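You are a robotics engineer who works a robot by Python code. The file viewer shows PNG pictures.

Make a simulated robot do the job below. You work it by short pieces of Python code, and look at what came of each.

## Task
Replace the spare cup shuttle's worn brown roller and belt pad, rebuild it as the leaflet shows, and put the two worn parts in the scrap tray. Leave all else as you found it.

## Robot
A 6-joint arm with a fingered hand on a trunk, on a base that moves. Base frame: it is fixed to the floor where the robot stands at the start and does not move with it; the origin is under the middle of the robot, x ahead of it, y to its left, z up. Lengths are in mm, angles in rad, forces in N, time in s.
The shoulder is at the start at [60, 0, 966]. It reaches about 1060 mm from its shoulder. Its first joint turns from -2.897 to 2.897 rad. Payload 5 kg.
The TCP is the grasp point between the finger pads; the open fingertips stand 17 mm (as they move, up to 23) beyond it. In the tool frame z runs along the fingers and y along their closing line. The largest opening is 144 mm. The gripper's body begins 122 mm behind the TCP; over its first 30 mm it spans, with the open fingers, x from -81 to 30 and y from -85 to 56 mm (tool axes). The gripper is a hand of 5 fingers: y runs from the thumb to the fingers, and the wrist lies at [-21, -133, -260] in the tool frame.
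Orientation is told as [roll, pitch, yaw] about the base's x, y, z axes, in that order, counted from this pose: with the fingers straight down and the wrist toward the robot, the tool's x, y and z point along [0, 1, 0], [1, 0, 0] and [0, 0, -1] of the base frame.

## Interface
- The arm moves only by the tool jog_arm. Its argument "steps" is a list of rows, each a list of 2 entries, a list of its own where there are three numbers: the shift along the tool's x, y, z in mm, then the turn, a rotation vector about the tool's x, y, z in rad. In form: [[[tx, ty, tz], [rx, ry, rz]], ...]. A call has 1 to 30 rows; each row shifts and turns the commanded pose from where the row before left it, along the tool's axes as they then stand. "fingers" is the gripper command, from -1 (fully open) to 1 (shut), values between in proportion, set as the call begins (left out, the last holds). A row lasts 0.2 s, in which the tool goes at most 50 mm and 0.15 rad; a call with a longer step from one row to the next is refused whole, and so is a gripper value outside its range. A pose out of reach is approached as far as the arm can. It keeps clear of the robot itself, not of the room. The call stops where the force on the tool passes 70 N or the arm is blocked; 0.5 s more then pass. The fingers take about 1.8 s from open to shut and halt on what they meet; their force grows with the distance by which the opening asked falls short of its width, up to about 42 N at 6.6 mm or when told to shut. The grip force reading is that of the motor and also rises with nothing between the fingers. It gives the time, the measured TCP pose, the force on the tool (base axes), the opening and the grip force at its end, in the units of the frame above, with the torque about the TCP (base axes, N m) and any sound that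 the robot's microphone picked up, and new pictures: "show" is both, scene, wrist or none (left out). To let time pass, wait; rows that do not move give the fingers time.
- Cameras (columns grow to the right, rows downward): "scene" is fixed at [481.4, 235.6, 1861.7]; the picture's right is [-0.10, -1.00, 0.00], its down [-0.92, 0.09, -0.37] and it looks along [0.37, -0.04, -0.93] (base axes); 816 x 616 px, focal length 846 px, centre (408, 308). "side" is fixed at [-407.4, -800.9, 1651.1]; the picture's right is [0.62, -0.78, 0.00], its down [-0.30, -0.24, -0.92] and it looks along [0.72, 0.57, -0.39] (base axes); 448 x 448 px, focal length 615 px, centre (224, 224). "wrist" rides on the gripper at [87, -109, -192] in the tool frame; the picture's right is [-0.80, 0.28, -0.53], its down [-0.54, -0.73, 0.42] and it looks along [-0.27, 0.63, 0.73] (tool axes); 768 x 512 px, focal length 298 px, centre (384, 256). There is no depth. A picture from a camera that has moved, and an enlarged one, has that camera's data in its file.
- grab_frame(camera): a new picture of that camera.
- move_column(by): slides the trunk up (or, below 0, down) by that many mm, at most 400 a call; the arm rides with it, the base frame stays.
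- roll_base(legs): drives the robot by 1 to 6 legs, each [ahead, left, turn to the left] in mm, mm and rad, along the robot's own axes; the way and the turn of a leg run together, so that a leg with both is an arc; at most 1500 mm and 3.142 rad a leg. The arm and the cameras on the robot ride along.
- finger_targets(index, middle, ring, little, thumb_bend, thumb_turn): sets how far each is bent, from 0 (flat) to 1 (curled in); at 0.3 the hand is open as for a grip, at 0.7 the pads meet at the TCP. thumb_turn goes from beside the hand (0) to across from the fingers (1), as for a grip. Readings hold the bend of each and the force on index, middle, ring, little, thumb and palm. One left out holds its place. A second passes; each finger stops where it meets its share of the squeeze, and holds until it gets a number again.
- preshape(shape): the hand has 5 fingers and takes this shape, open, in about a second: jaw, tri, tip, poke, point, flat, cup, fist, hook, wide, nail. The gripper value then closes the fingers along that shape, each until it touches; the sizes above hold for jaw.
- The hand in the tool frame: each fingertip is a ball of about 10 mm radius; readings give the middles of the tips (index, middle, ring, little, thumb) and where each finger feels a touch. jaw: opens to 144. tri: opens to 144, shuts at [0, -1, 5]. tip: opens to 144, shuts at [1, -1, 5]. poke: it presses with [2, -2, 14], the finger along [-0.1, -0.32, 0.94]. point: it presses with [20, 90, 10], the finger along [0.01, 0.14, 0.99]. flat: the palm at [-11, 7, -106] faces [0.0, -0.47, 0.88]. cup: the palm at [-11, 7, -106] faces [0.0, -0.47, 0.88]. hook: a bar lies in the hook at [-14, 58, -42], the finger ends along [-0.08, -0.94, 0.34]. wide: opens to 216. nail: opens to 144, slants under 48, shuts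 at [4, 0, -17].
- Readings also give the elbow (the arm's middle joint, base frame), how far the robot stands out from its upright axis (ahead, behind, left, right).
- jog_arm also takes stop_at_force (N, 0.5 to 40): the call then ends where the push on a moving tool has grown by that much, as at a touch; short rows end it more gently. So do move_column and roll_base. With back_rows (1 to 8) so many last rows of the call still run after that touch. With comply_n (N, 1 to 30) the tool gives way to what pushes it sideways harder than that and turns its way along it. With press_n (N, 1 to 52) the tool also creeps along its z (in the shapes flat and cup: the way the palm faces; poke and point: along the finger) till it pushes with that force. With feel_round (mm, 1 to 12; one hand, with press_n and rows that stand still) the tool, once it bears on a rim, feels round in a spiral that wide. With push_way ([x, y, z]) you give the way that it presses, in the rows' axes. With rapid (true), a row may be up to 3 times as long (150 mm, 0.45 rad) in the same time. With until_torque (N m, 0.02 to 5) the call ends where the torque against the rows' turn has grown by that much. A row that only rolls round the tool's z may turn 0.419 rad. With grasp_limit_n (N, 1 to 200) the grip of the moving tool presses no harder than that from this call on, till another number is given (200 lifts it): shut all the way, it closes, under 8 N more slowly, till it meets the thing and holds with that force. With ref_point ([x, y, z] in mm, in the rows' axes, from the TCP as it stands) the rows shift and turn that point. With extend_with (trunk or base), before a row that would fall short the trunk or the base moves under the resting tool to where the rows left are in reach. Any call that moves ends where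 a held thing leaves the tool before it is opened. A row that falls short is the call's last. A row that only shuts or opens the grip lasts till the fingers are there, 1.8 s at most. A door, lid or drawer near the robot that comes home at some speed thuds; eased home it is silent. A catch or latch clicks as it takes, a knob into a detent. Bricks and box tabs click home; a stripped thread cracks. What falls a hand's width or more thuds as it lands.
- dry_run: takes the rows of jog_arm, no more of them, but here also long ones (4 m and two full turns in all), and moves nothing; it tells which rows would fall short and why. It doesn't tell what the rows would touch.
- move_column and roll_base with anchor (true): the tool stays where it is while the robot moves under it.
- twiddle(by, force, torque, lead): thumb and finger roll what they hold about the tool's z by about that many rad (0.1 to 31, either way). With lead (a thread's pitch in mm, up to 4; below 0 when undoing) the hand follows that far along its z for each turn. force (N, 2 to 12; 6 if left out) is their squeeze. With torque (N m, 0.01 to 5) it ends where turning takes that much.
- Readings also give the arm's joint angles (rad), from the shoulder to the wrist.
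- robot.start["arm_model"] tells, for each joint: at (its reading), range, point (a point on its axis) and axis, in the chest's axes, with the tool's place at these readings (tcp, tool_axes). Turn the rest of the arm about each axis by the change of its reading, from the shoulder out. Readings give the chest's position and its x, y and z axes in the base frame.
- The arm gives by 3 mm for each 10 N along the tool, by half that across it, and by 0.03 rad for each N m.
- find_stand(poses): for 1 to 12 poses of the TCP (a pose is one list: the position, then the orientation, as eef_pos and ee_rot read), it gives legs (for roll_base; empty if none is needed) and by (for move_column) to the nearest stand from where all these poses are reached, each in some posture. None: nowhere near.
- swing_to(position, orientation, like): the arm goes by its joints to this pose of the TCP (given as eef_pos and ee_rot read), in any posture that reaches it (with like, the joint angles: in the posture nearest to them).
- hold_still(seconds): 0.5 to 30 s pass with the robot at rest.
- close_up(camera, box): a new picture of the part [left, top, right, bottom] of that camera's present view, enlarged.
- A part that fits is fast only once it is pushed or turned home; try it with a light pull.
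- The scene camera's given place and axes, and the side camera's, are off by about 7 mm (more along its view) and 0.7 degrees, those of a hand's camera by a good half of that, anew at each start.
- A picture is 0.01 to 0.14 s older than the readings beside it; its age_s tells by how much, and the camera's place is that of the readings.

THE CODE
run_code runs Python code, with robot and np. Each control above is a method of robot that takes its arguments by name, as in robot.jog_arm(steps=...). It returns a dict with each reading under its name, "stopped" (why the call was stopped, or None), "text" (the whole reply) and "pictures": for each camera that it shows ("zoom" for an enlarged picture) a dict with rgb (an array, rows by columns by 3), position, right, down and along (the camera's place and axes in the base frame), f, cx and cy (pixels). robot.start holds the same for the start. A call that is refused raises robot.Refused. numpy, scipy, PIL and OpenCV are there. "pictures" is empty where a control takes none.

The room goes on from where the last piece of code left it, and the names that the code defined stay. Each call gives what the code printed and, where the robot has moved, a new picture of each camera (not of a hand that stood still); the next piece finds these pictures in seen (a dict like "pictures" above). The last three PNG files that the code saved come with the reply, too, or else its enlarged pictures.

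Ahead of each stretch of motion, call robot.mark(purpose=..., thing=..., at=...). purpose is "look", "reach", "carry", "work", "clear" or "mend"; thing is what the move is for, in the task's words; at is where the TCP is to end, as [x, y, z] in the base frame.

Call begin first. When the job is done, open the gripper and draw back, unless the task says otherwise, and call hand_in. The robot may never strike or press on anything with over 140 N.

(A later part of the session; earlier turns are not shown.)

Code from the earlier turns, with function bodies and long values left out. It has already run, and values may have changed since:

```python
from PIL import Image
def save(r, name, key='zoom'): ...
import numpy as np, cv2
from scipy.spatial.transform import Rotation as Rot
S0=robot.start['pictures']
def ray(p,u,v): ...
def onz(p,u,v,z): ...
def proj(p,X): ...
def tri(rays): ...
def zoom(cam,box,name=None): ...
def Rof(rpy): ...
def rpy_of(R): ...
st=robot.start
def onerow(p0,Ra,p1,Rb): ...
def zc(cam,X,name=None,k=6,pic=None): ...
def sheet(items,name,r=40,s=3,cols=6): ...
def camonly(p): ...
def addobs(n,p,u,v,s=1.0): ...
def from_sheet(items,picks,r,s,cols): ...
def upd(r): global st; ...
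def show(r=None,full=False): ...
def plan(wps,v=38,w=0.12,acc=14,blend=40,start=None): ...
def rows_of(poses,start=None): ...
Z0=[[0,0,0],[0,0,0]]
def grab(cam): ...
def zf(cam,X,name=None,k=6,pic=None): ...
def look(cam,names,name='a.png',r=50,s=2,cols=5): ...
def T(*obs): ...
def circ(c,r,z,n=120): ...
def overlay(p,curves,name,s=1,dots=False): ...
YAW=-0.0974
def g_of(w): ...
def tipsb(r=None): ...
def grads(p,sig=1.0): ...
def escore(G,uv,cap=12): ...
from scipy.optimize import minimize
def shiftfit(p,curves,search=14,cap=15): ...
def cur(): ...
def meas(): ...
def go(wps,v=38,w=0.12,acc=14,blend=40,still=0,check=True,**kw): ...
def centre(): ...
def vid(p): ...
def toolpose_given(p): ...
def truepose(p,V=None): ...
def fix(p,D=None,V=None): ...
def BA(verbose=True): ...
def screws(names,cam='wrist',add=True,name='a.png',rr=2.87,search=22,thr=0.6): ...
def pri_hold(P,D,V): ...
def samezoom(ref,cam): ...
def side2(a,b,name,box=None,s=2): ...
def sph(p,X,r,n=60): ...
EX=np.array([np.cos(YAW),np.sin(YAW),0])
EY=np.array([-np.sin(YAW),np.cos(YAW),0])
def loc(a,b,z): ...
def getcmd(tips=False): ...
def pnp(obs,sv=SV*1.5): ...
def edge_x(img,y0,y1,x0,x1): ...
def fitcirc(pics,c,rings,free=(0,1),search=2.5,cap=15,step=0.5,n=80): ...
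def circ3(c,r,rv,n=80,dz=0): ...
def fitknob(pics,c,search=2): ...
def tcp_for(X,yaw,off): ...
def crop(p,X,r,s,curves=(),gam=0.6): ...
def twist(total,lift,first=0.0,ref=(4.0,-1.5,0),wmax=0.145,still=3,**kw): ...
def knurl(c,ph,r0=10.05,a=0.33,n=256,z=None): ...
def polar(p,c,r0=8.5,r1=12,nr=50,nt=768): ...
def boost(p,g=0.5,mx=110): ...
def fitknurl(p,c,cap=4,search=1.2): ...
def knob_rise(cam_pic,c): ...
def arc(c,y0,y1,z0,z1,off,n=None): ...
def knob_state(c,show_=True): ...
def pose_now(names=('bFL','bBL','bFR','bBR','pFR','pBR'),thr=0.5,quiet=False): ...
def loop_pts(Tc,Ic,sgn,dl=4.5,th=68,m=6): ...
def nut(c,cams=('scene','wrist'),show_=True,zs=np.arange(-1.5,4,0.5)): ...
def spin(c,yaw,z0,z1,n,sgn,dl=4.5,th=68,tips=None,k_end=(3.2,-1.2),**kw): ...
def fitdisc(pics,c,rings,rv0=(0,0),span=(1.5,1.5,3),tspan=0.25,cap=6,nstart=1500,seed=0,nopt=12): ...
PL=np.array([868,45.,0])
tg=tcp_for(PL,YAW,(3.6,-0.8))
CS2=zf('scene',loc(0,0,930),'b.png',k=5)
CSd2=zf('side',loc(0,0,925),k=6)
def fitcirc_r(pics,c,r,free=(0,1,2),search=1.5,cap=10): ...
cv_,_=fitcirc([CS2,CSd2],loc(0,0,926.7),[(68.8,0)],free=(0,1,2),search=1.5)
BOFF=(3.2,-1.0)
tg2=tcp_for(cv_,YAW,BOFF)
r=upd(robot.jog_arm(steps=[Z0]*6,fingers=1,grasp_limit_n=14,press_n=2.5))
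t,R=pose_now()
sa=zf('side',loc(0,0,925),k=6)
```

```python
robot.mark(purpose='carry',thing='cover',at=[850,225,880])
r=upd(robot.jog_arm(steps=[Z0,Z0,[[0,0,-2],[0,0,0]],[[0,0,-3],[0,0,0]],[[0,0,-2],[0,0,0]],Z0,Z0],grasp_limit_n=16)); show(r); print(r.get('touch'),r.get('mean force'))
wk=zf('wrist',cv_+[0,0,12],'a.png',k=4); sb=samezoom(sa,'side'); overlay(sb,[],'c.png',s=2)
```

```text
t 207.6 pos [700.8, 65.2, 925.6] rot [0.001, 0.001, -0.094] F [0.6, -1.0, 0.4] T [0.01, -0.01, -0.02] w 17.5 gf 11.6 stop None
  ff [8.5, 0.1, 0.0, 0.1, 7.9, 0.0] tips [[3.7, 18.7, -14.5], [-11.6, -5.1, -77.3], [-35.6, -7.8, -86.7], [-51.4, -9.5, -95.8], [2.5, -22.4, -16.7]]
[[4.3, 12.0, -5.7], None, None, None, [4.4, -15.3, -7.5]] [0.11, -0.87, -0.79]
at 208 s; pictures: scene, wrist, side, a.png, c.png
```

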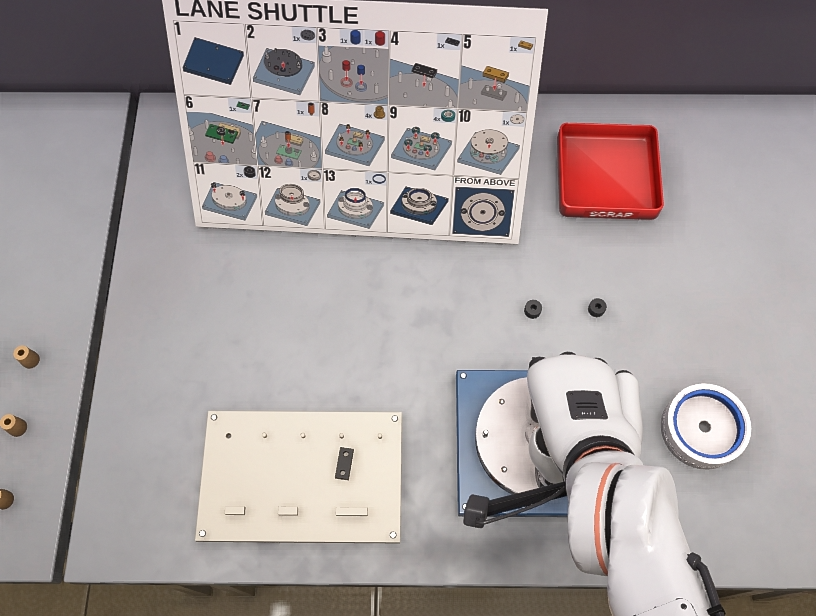

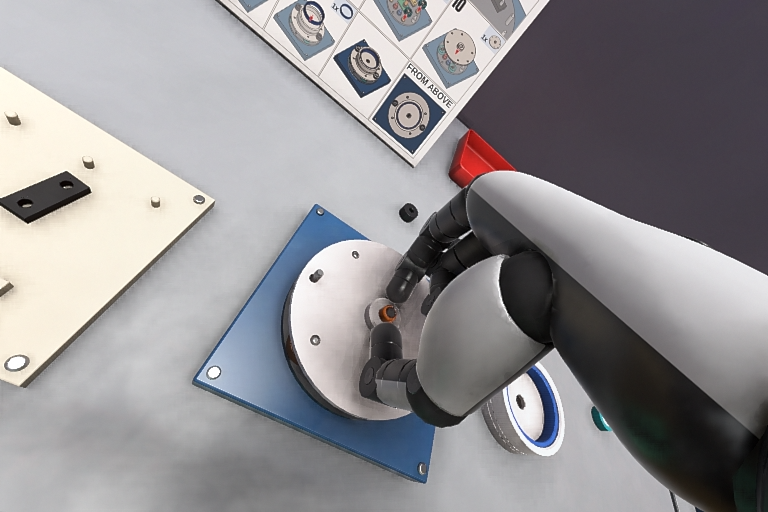

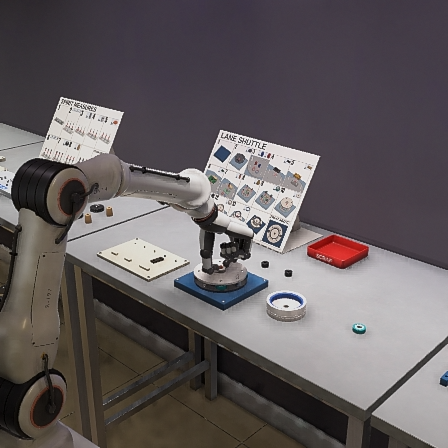

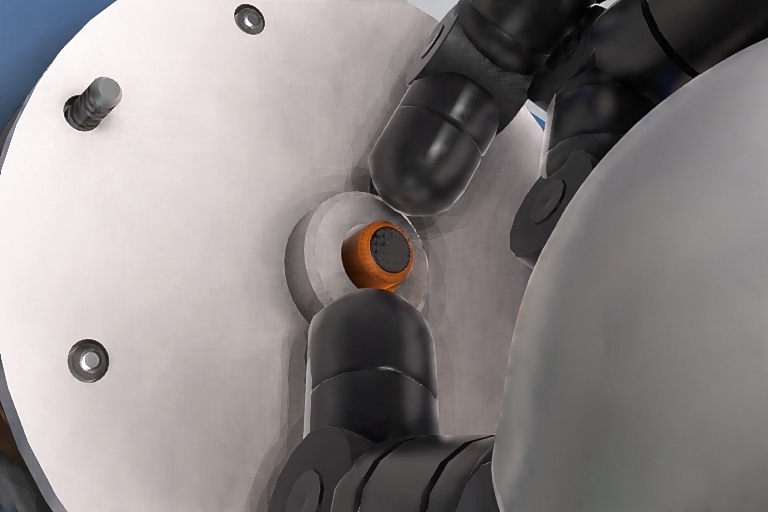

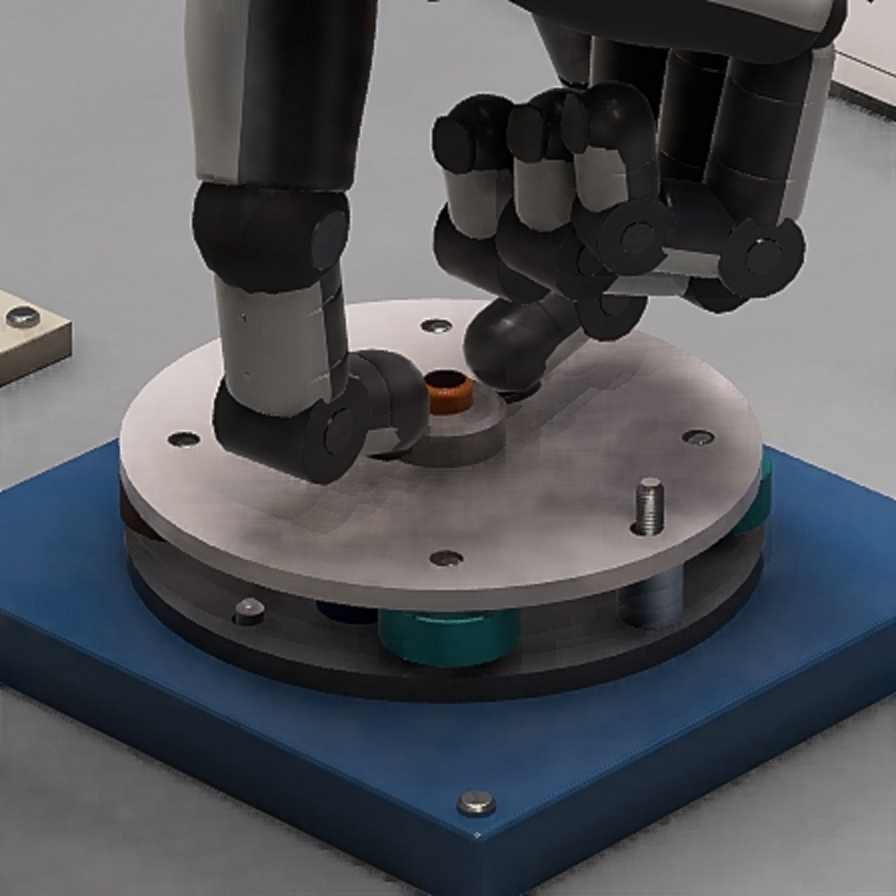

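```python
def cover_pose(c0,show_=True,cams=('wrist','side','scene'),rv0=(0,0),span=(1.5,1.5,3),yaw0=None):
    pics=[zf(cm,c0,k=(2.2 if cm=='wrist' else 5 if cm=='scene' else 6)) for cm in cams]
    Gs=[grads(p) for p in pics]; Fs=[fix(p) for p in pics]; y0=YAW if yaw0 is None else yaw0
    HL=[(0,59),(0,-59),(39,39),(39,-39),(-39,39),(-39,-39)]
    def curves(x):
        Rm=Rot.from_rotvec([x[3]/60,x[4]/60,0]).as_matrix()@Rot.from_euler('z',y0+x[5]/60).as_matrix()
        L=[circ((0,0),68.8,0,160)]+[circ(h,3.35,0,16) for h in HL]+[circ((0,0),12.4,9.1,40)]
        return [x[:3]+l@Rm.T for l in L]
    def sc(x):
        cs=curves(x); s=0
        for G,F in zip(Gs,Fs):
            s+=escore(G,proj(F,cs[0]),10)*3+sum(escore(G,proj(F,c),10) for c in cs[1:7])*0.4+escore(G,proj(F,cs[7]),4)*0.5
        return -s
    rng=np.random.default_rng(0); X=np.concatenate([c0,np.array(rv0)*60,[0]])+rng.uniform(-1,1,(400,6))*np.array(list(span)+[2.5,2.5,1.2]); X[0]=np.concatenate([c0,np.array(rv0)*60,[0]])
    v=[sc(x) for x in X]; best=None
    for i in np.argsort(v)[:5]:
        s=minimize(sc,X[i],method='Nelder-Mead',options=dict(initial_simplex=np.vstack([X[i],X[i]+0.6*np.eye(6)]),xatol=.03,fatol=1e-3,maxfev=500))
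        if best is None or s.fun<best.fun: best=s
    x=best.x; print('cover',x[:3],'tilt',np.round(x[3:5]/60,3).tolist(),'yaw',round(y0+x[5]/60,4),round(-best.fun,2))
    if show_:
        for p,n in zip(pics,('a.png','b.png','c.png')): overlay(p,curves(x),n,s=(2 if p['cam']=='side' else 1.2),dots=True)
    return x[:3],x[3:5]/60,y0+x[5]/60
r=upd(robot.jog_arm(steps=[[[0,0,-2.5],[0,0,0]],[[0,0,-2.5],[0,0,0]],Z0,Z0])); show(r); print(r.get('touch'),r.get('mean force'))
t,R=pose_now(); c1,tl,yw=cover_pose(np.array([699.6,69.8,932.]),False); print(R.T@(c1-t))
r=upd(robot.hold_still(seconds=2)); show(r); print(r.get('touch'))
t,R=pose_now(); c2,tl,yw=cover_pose(c1,rv0=tl,span=(0.5,0.5,1.5),yaw0=yw); print(R.T@(c2-t))
```

```text
t 208.7 pos [700.0, 64.8, 930.9] rot [0.001, 0.001, -0.094] F [-0.1, -0.2, -1.0] T [-0.02, -0.01, 0.04] w 16.7 gf 16.4 stop None
  ff [14.9, 0.0, 0.1, 0.0, 14.6, 0.1] tips [[3.7, 18.7, -14.5], [-11.7, -4.3, -82.8], [-34.9, -6.5, -91.8], [-52.1, -7.0, -100.1], [2.5, -22.4, -16.7]]
[[4.0, 13.1, -5.9], None, None, None, [3.5, -15.1, -6.1]] [0.76, -0.28, -1.2]
['bFL', 'bBL', 'bFR', 'pFR', 'pBR'] true [700.06  65.19 931.88] [-0.0004, -0.0004, -0.0962] corr [ 0.59 -0.38 -0.14] rms 0.83
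cover [699.08  68.89 932.09] tilt [0.016, 0.003] yaw -0.0991 10.43
[ 3.59 -1.33 -0.21]
t 210.7 pos [700.1, 64.6, 930.7] rot [0.001, 0.001, -0.094] F [1.0, 0.8, -0.4] T [0.03, 0.0, 0.02] w 16.7 gf 15.6 stop None
  ff [15.0, 0.0, 0.1, 0.1, 14.7, 0.0] tips [[3.7, 18.7, -14.5], [-11.7, -4.3, -82.8], [-34.7, -5.6, -92.5], [-54.1, -6.5, -99.8], [2.5, -22.4, -16.7]]
[[4.1, 12.6, -6.0], None, None, None, [4.9, -15.4, -5.7]]
['bFL', 'bBL', 'bFR', 'pFR', 'pBR'] true [700.21  65.09 931.61] [-0.0004, -0.0003, -0.0959] corr [ 0.63 -0.3  -0.22] rms 0.82
cover [699.2   68.73 931.82] tilt [0.012, 0.003] yaw -0.1031 10.5
[ 3.52 -1.36 -0.21]
at 211 s; pictures: scene, wrist, side, a.png, b.png, c.png
```

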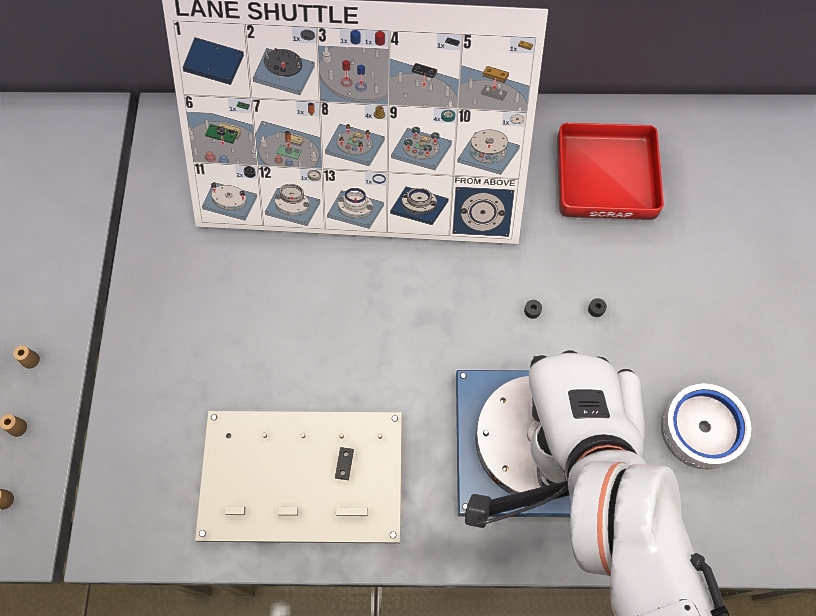

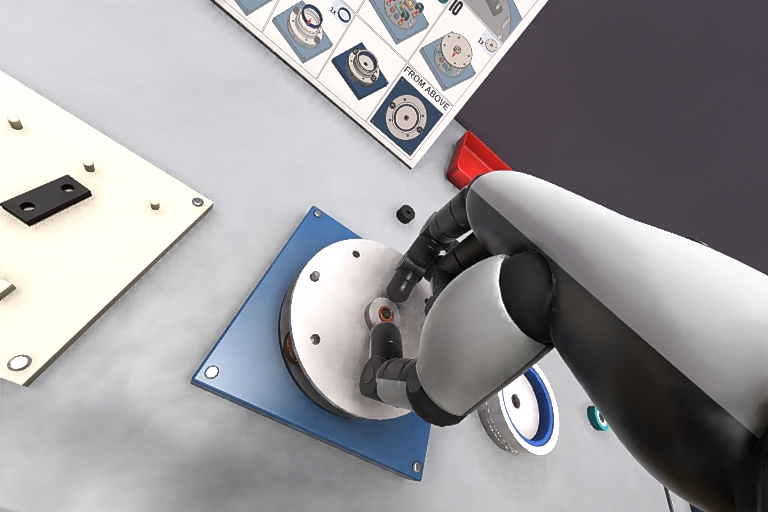

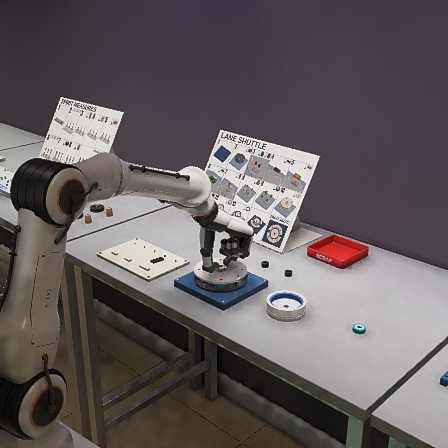

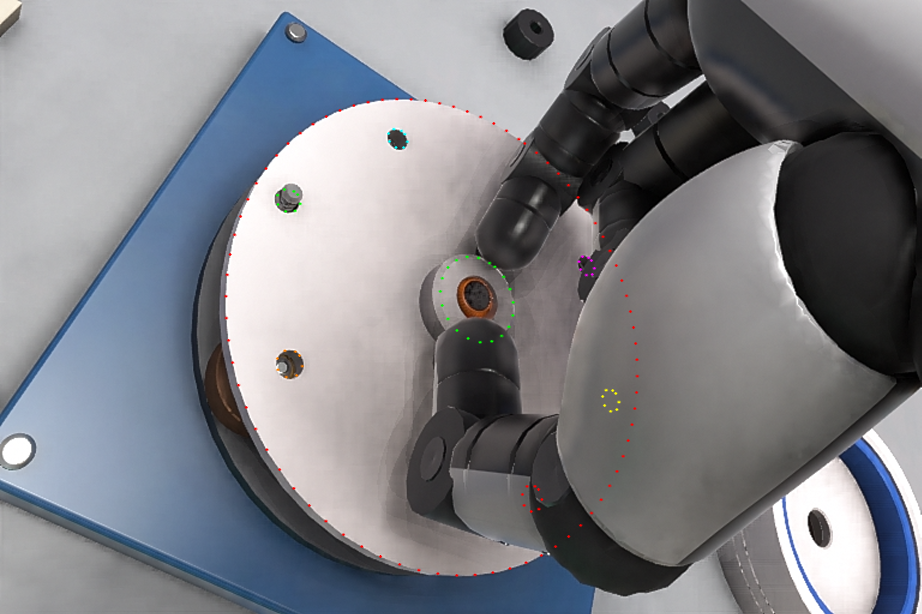

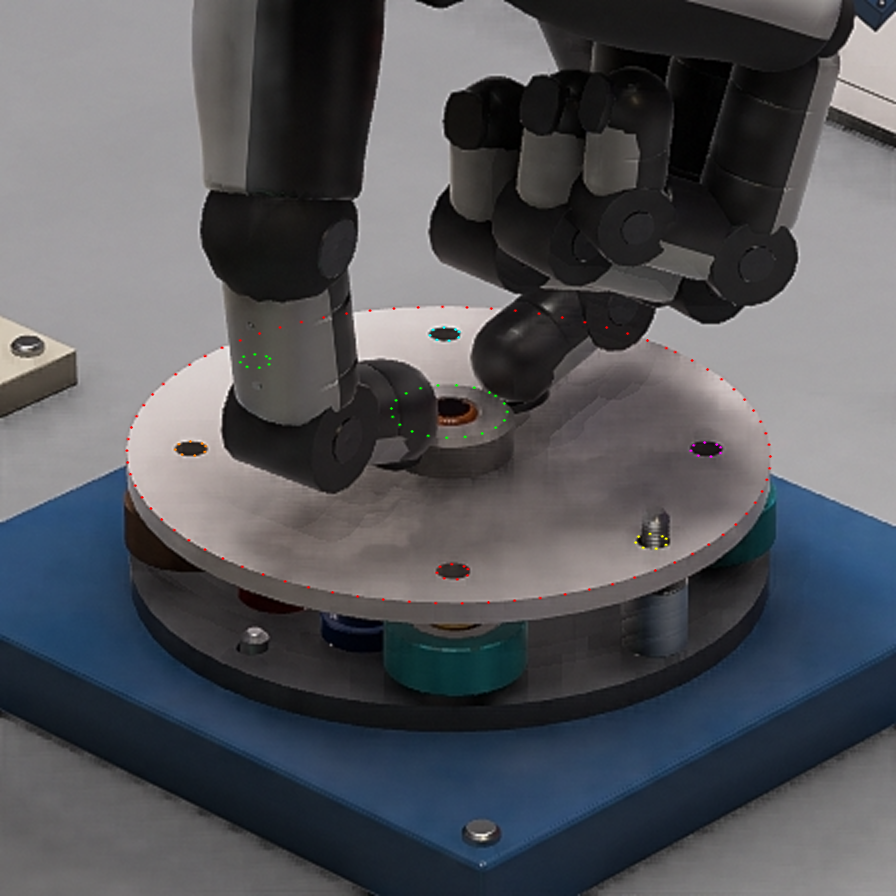

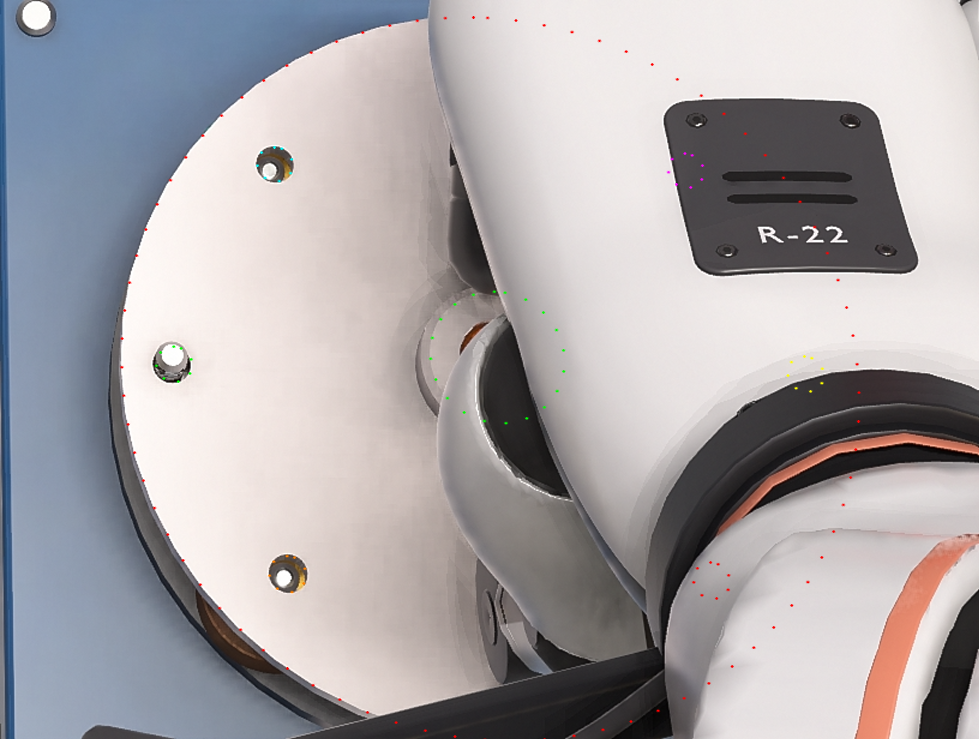

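```python
pc,Rc=getcmd(); print(pc)
r=go([([pc[0]+0.7,pc[1]+0.2,pc[2]+6],[0,0,YAW]),([pc[0]+0.7,pc[1]+0.2,958],[0,0,YAW])],v=4.5,acc=2.5,blend=2,stop_at_force=4)
if not r['stopped']:
    CP=np.array([850,225.,0]); tg=tcp_for(CP,YAW,(3.5,-1.3))
    r=go([([pc[0]+3,pc[1]+3,975],[0,0,YAW]),([tg[0],tg[1],960],[0,0,YAW]),([tg[0],tg[1],893],[0,0,YAW])],v=28,acc=7,blend=30)
    r=upd(robot.jog_arm(steps=[[[0,0,2],[0,0,0]]]+[[[0,0,1.5],[0,0,0]]]*8,stop_at_force=2.5)); show(r); print(r.get('touch'))
IN_S=zf('scene',loc(0,0,915),'a.png',k=5); IN_D=zf('side',loc(0,0,915),k=6); overlay(IN_D,[],'b.png',s=2.3)
```

```text
[700.    64.35 931.  ]
t 212.5 pos [700.4, 63.2, 957.1] rot [0.001, 0.001, -0.094] F [-0.2, 0.4, -1.1] T [-0.03, 0.02, -0.03] w 16.7 gf 16.1 stop None
  ff [14.5, 0.1, 0.1, 0.0, 14.4, 0.1] tips [[3.7, 18.7, -14.5], [-11.7, -4.3, -82.8], [-34.7, -5.6, -92.5], [-54.1, -6.5, -99.8], [2.5, -22.4, -16.7]]
t 215.8 pos [849.5, 223.7, 893.1] rot [0.001, 0.001, -0.094] F [-0.7, -0.7, -1.5] T [-0.01, 0.02, 0.0] w 16.7 gf 16.6 stop None
  ff [14.0, 0.0, 0.1, 0.0, 13.7, 0.0] tips [[3.7, 18.7, -14.5], [-11.7, -4.3, -82.8], [-34.7, -5.6, -92.5], [-54.1, -6.5, -99.8], [2.5, -22.4, -16.7]]
t 217.9 pos [851.0, 221.7, 884.8] rot [-0.001, 0.001, -0.094] F [0.1, 0.6, -1.6] T [-0.05, -0.02, -0.01] w 17.4 gf 15.7 stop stopped in row 8: the force on the tool changed by as much as was asked; the commanded pose now lies on the row's line, as far along as the tool got
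  ff [14.3, 0.0, 0.0, 0.0, 14.2, 0.0] tips [[3.7, 18.7, -14.5], [-11.6, -2.5, -82.4], [-34.7, -5.6, -92.5], [-54.1, -6.5, -99.8], [1.9, -22.1, -17.1]]
[[5.1, 12.7, -6.6], None, None, None, [3.8, -15.4, -7.0]]
at 218 s; pictures: scene, wrist, side, a.png, b.png
```

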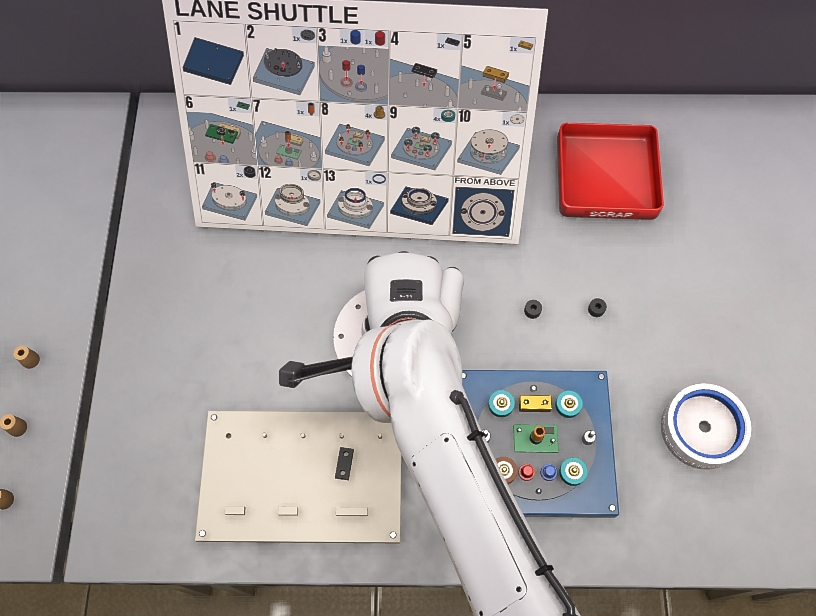

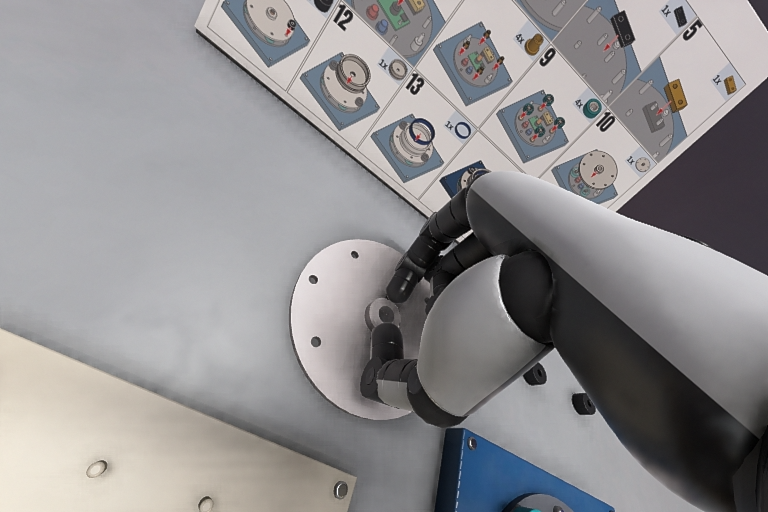

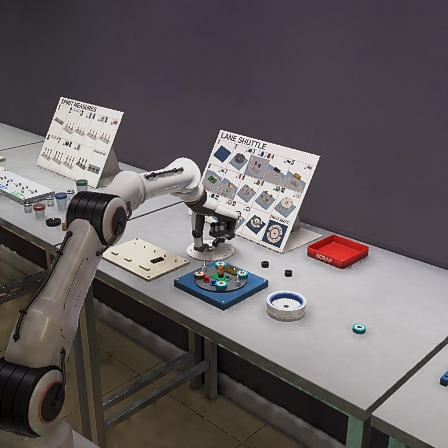

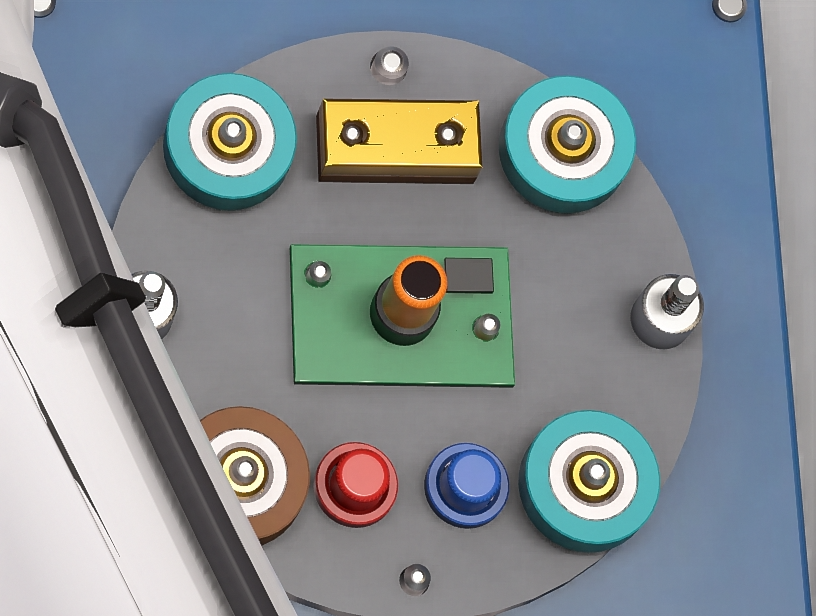

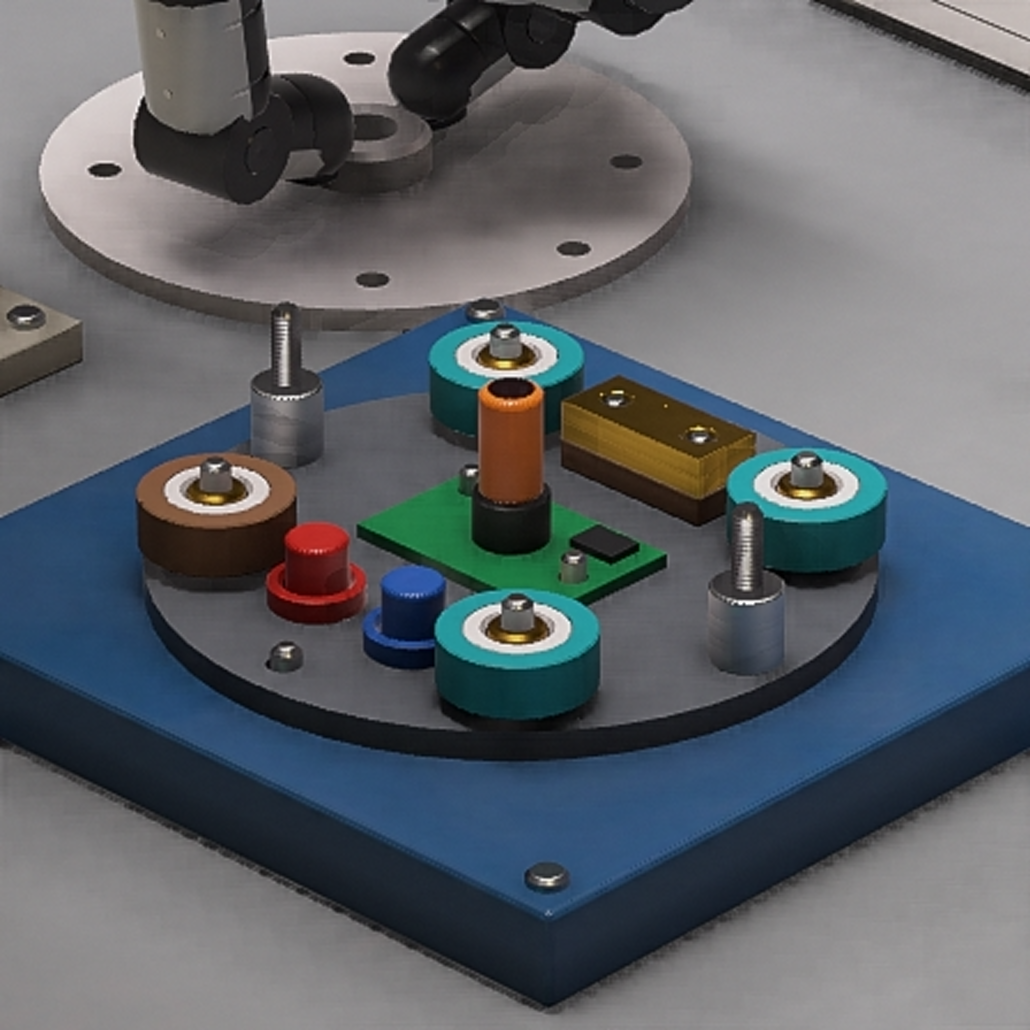

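```python
IN_S6=zf('scene',loc(10,-10,915),k=6); IN_D=zf('side',loc(0,0,915),k=6); PP=[IN_S,IN_D]
def L2(X):
    d=np.array(X)-centre(); return np.array([d@EX,d@EY,X[2]])
M={}
for nm,c,rs in (('rolBL',loc(39,39,920.5),[14.3,14.6,14.9]),('rolBR',loc(39,-39,920.5),[14.3,14.6,14.9]),('rolFR',loc(-39,-39,920.5),[14.3,14.6,14.9]),('rolFL',loc(-39,39,920.5),[14.3,14.6,14.9]),
   ('whiteFR',loc(-39,-39,920.5),[9.3,9.6,9.9]),('whiteFL',loc(-39,39,920.5),[9.3,9.6,9.9]),('chassis',loc(0,0,906.7),[68.4,68.8,69.2]),('sensor',loc(0,0,941.3),[4.4]),('socket',loc(0,0,917),[7.2,7.5,7.8]),('standR',loc(0,-59,922),[6.8,7.1,7.4])):
    cc,rr,s=fitcirc_r(PP,c,rs); M[nm]=cc; print(nm,L2(cc),rr,round(s,2))
def TT(a,b):
    X,e=tri([ray(fix(IN_S),a[0]+.5,a[1]+.5),ray(fix(IN_D),(b[0]+.5)/2.3,(b[1]+.5)/2.3)]); return L2(X),np.round(e[0],2)
for nm,a,b in (('clamp top FL',(325,166),(561,403)),('clamp top FR',(483,167),(698,460)),('clamp top BR',(480,101),(755,432)),('clamp top BL',(324,100),(619,376)),
  ('pad bot FL',(319,182),(561,468)),('pad bot FR',(474,183),(698,525)),('pin L',(353,133),(616,396)),('pin R',(448,134),(699,433)),('pcb FL',(294,382),(358,526)),('pcb BR',(510,249),(667,555)),('pcb pinR',(489,324),(574,555)),('pcb pinL',(319,271),(470,468)),
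  ('locpin F',(416,576),(287,647)),('axle FR',(597,470),(518,599)),('axle FL',(246,468),(215,462)),('studR',(685,286),(747,507)),('blue top',(472,472),(413,579)),('chip BR',(493,259),(638,543))):
    print(nm,*TT(a,b))
Image.fromarray(np.hstack([crop(IN_D,loc(39,0,914),65,4,gam=0.7),crop(IN_D,loc(0,0,920),65,4,gam=0.7)])).save('a.png')
Image.fromarray(crop(IN_S6,loc(39,0,914),150,3,gam=0.8)).save('b.png')
```

```text
rolBL [ 38.66  39.31 920.5 ] 14.9 0.84
rolBR [ 38.5  -38.45 920.79] 14.9 0.86
rolFR [-39.49 -38.48 920.77] 14.9 0.88
rolFL [-38.96  39.57 920.69] 14.9 0.7
whiteFR [-39.31 -38.42 920.99] 9.6 0.97
whiteFL [-39.    39.44 921.07] 9.6 0.82
chassis [ -0.32   0.38 906.94] 68.8 0.59
sensor [  0.2    0.72 941.16] 4.4 0.99
socket [ -0.06   0.56 911.  ] 7.8 0.67
standR [ -0.17 -58.94 922.31] 6.8 0.75
clamp top FL [ 31.69  18.08 920.39] 0.04
clamp top FR [ 31.34 -17.92 921.18] 0.12
clamp top BR [ 47.   -18.11 921.35] 0.1
clamp top BL [ 47.35  17.64 920.59] 0.07
pad bot FL [ 31.59  17.86 906.64] 0.03
pad bot FR [ 31.35 -17.99 907.46] 0.07
pin L [ 39.47  11.29 921.33] 0.26
pin R [ 39.33 -10.48 921.2 ] 0.14
pcb FL [-15.83  25.73 909.21] 0.18
pcb BR [ 15.13 -25.01 909.84] 0.05
pcb pinR [ -3.43 -18.48 914.48] 0.1
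pcb pinL [  8.52  19.75 914.55] 0.01
locpin F [-59.73   0.38 910.19] 0.13
axle FR [-39.11 -38.42 926.47] 0.01
axle FL [-39.29  39.45 926.62] 0.07
studR [ -0.13 -58.61 937.7 ] 0.02
blue top [-38.65 -11.57 920.55] 0.13
chip BR [ 12.13 -20.54 911.91] 0.16
at 218 s; pictures: a.png, b.png
```

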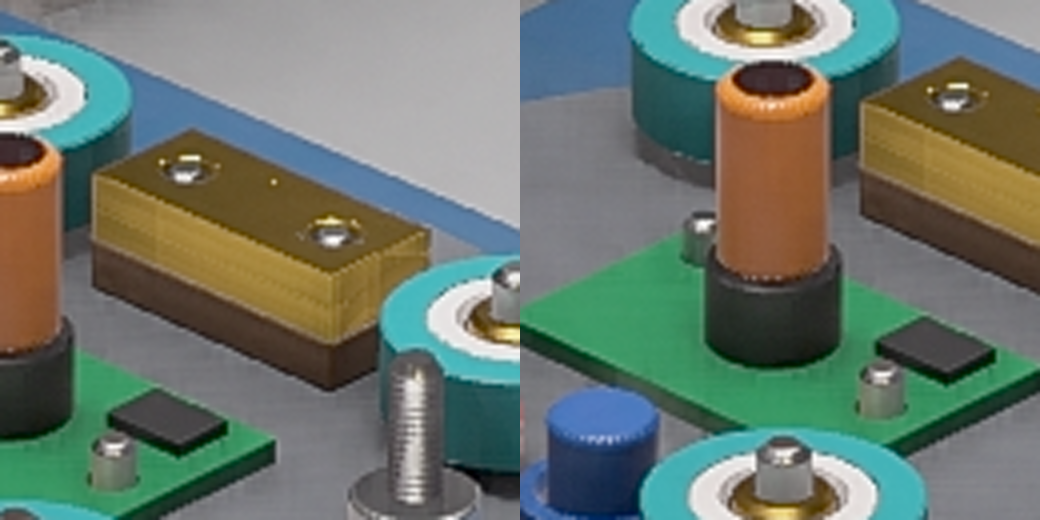

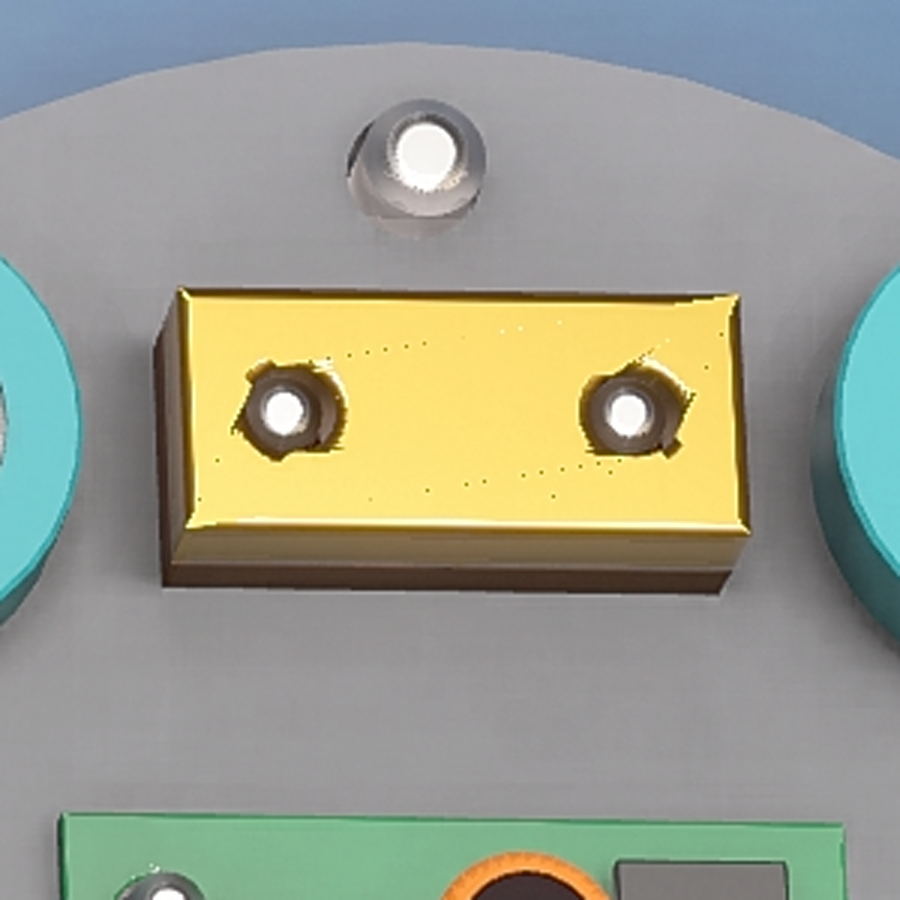

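```python
ts=zf('scene',[1040,-85,895],k=5); td=zf('side',[1040,-85,895],k=6)
overlay(ts,[],'a.png'); overlay(td,[],'b.png',s=2)
```

```text
at 218 s; pictures: a.png, b.png
```

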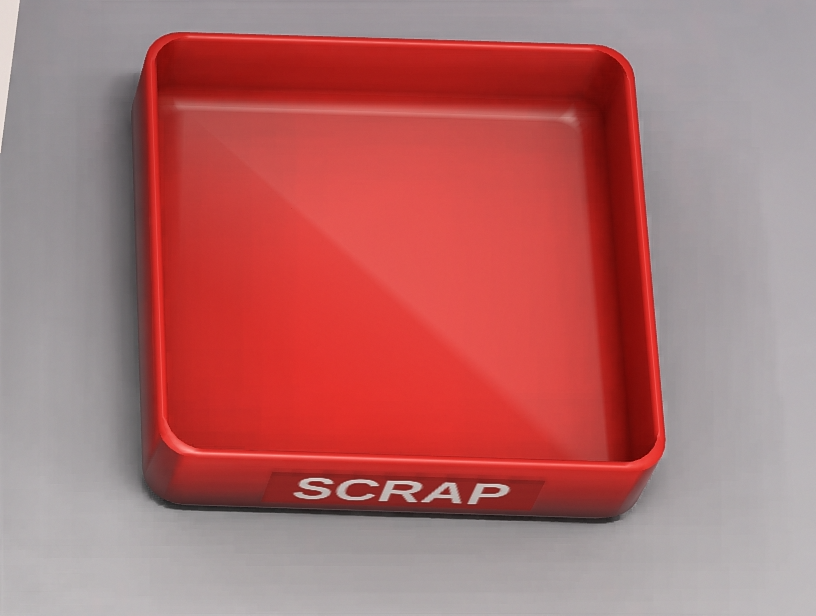

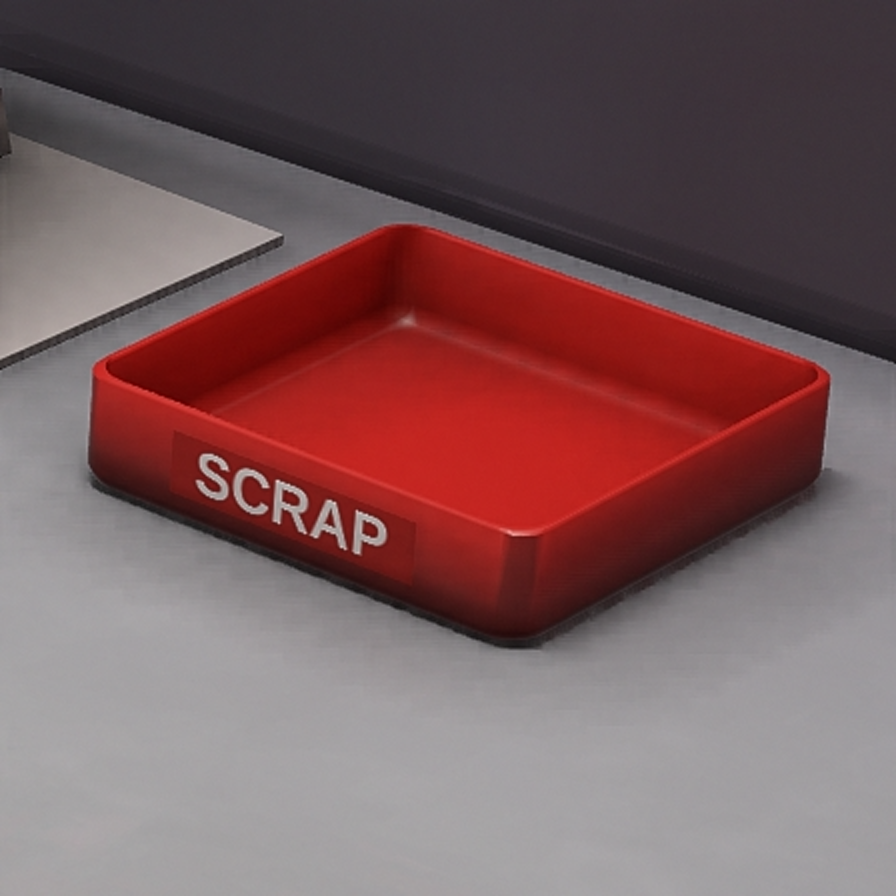

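```python
TR={}
for nm,a,b in (('FL',(167,441),(98,369)),('FR',(651,456),(520,530)),('BR',(622,54),(824,373)),('BL',(160,42),(402,226))):
    X,e=tri([ray(fix(ts),*a),ray(fix(td),b[0]/2,b[1]/2)]); TR[nm]=X; print(nm,X,np.round(e[0],2))
TC=np.mean(list(TR.values()),0); print(TC)
fsn=fix(dict(S0['scene'],cam='scene')); fsd=fix(dict(S0['side'],cam='side'))
print('leaflet corners',tri([ray(fsn,519,243),ray(fsd,283,254)]),tri([ray(fsn,547,9),ray(fsd,319,156)]))
s0=getcmd()
for p,rp in (([1045,-95,900],[0,-0.4,-0.13]),([1045,-95,900],[0,-0.5,-0.13]),([1040,-95,905],[0,-0.45,-0.13]),([1030,-95,905],[0,-0.4,-0.13]),([1030,-95,950],[0,-0.4,-0.13]),([1020,-95,905],[0,-0.35,-0.13]),([1020,-95,905],[0,-0.4,-0.8]),([1020,-95,905],[0,-0.4,0.6])):
    print(p,rp,robot.dry_run(steps=[onerow(*s0,p,Rof(rp))])['text'].split('\n')[0][:200])
```

```text
FL [998.89 -11.98 909.54] 0.42
FR [ 982.13 -133.53  910.58] 0.32
BR [1102.63 -150.43  910.68] 0.27
BL [1118.05  -28.85  910.32] 0.06
[1050.43  -81.2   910.28]
leaflet corners (array([962.82,  47.99, 882.26]), [0.5488404948045517, 0.5488404948044239]) (array([1107.66,   29.77, 1146.12]), [0.4388672724737703, 0.4388672724737132])
[1045, -95, 900] [0, -0.4, -0.13] would fall short: row 1 (row 1: the arm is stretched; short by 13.0 mm and 0.017 rad; the last pose is in reach with the trunk moved by 50.0 mm; with extend_with the robot looks for a place from which
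[1045, -95, 900] [0, -0.5, -0.13] every row is in reach
[1040, -95, 905] [0, -0.45, -0.13] every row is in reach
[1030, -95, 905] [0, -0.4, -0.13] every row is in reach
[1030, -95, 950] [0, -0.4, -0.13] every row is in reach
[1020, -95, 905] [0, -0.35, -0.13] every row is in reach
[1020, -95, 905] [0, -0.4, -0.8] would fall short: row 1 (row 1: the arm is stretched; short by 66.0 mm and 0.157 rad; no clear posture reaches the last pose from here; it does with the base 100.0 mm ahead and 0.0 to the left; it doe
[1020, -95, 905] [0, -0.4, 0.6] would fall short: row 1 (row 1: the arm is stretched; short by 85.0 mm and 0.192 rad; no clear posture reaches the last pose from here; it does with the base 200.0 mm ahead and 0.0 to the left; with e
at 218 s; pictures: scene, wrist, side
```

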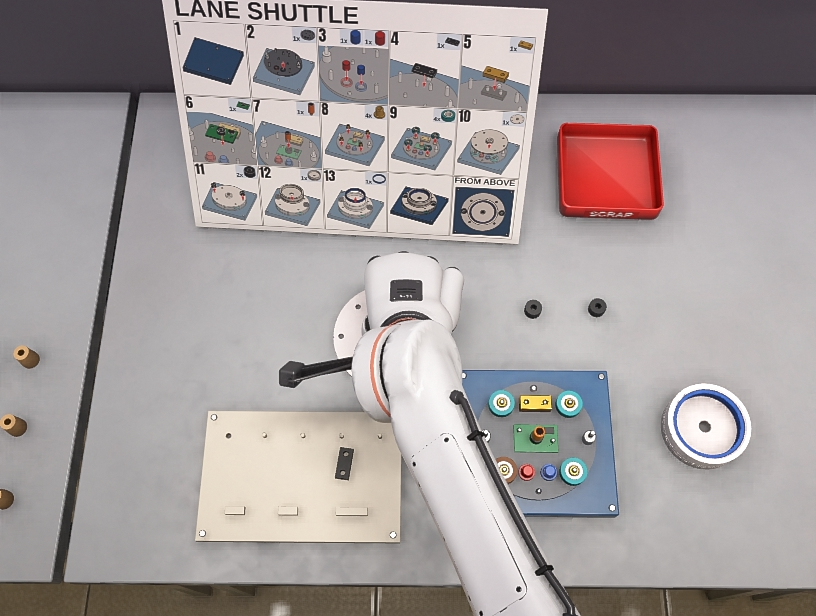

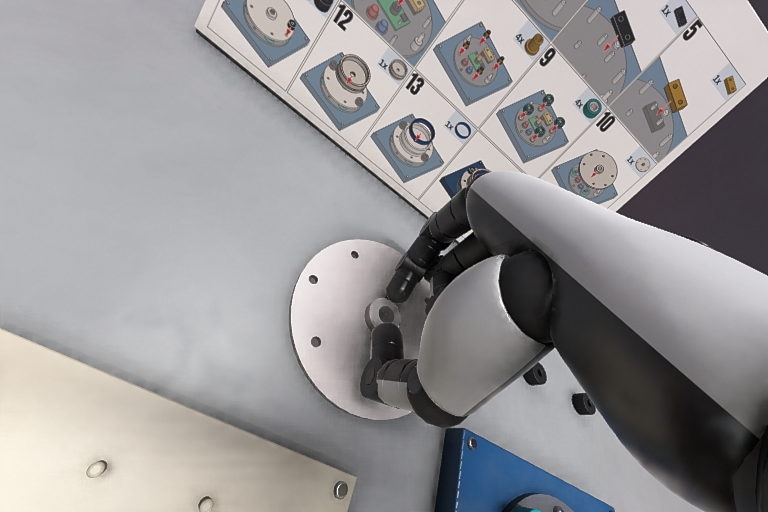

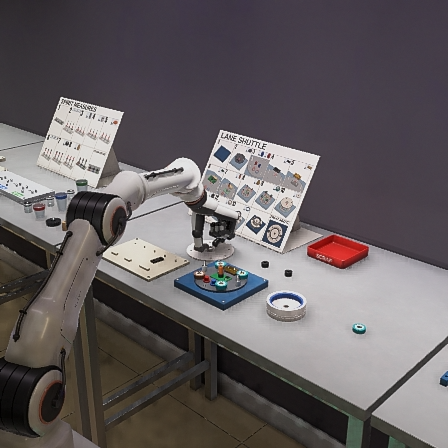

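```python
robot.mark(purpose='clear',thing='cover',at=[tg[0],tg[1],940])
r=upd(robot.jog_arm(steps=[[[0,0,1.0],[0,0,0]],Z0,Z0],fingers=g_of(31))); show(r); CV_DOWN=dict(cmd=getcmd(),st=st)
def W(a,b,z): return loc(a,b,z)
RB=W(-39.0,39.5,920.9); YR=YAW-0.08; tg2=tcp_for(RB,YR,(3.2,-1.0))
robot.mark(purpose='reach',thing='brown roller',at=[tg2[0],tg2[1],911.5])
r=go([([tg[0],tg[1],968],[0,0,YAW]),([tg2[0],tg2[1],968],[0,0,YR]),([tg2[0],tg2[1],930],[0,0,YR])],v=35,acc=10,blend=25)
t,R=pose_now(); wk=zf('wrist',RB,k=3); c1,s=fitcirc([wk],RB,[(14.9,0),(9.6,0.1)],search=2); print(c1,s,'in tool',R.T@(c1-t))
overlay(wk,[circ(c1,14.9,c1[2])],'a.png',s=1.3,dots=True); overlay(zf('side',W(-20,20,925)),[],'b.png',s=2)
```

```text
t 219.6 pos [851.1, 221.2, 883.1] rot [0.001, 0.001, -0.094] F [0.8, 0.3, -0.1] T [-0.04, 0.01, 0.01] w 31.1 gf 0.0 stop None
  ff [0.0, 0.0, 0.0, 0.0, 0.0, 0.0] tips [[3.1, 26.3, -14.2], [-13.1, -5.2, -68.2], [-34.6, -9.9, -79.2], [-51.7, -12.1, -87.9], [3.0, -26.9, -16.9]]
t 222.7 pos [664.4, 108.1, 929.9] rot [0.001, 0.0, -0.173] F [-0.7, 0.2, 0.6] T [0.0, -0.03, -0.02] w 31.1 gf 0.1 stop None
  ff [0.0, 0.0, 0.0, 0.0, 0.0, 0.0] tips [[3.1, 26.3, -14.2], [-11.3, -4.9, -67.0], [-35.2, -10.3, -79.2], [-51.9, -11.2, -88.0], [3.0, -26.9, -16.9]]
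['bFL', 'bBL', 'bFR', 'pFR', 'pBR'] true [666.44 108.73 930.79] [-0.0018, 0.001, -0.1731] corr [-0.3  -0.28 -0.69] rms 0.64
[664.86 111.85 920.9 ] 0.5540596136952285 in tool [ 2.81 -2.08  9.89]
at 223 s; pictures: scene, wrist, side, a.png, b.png
```

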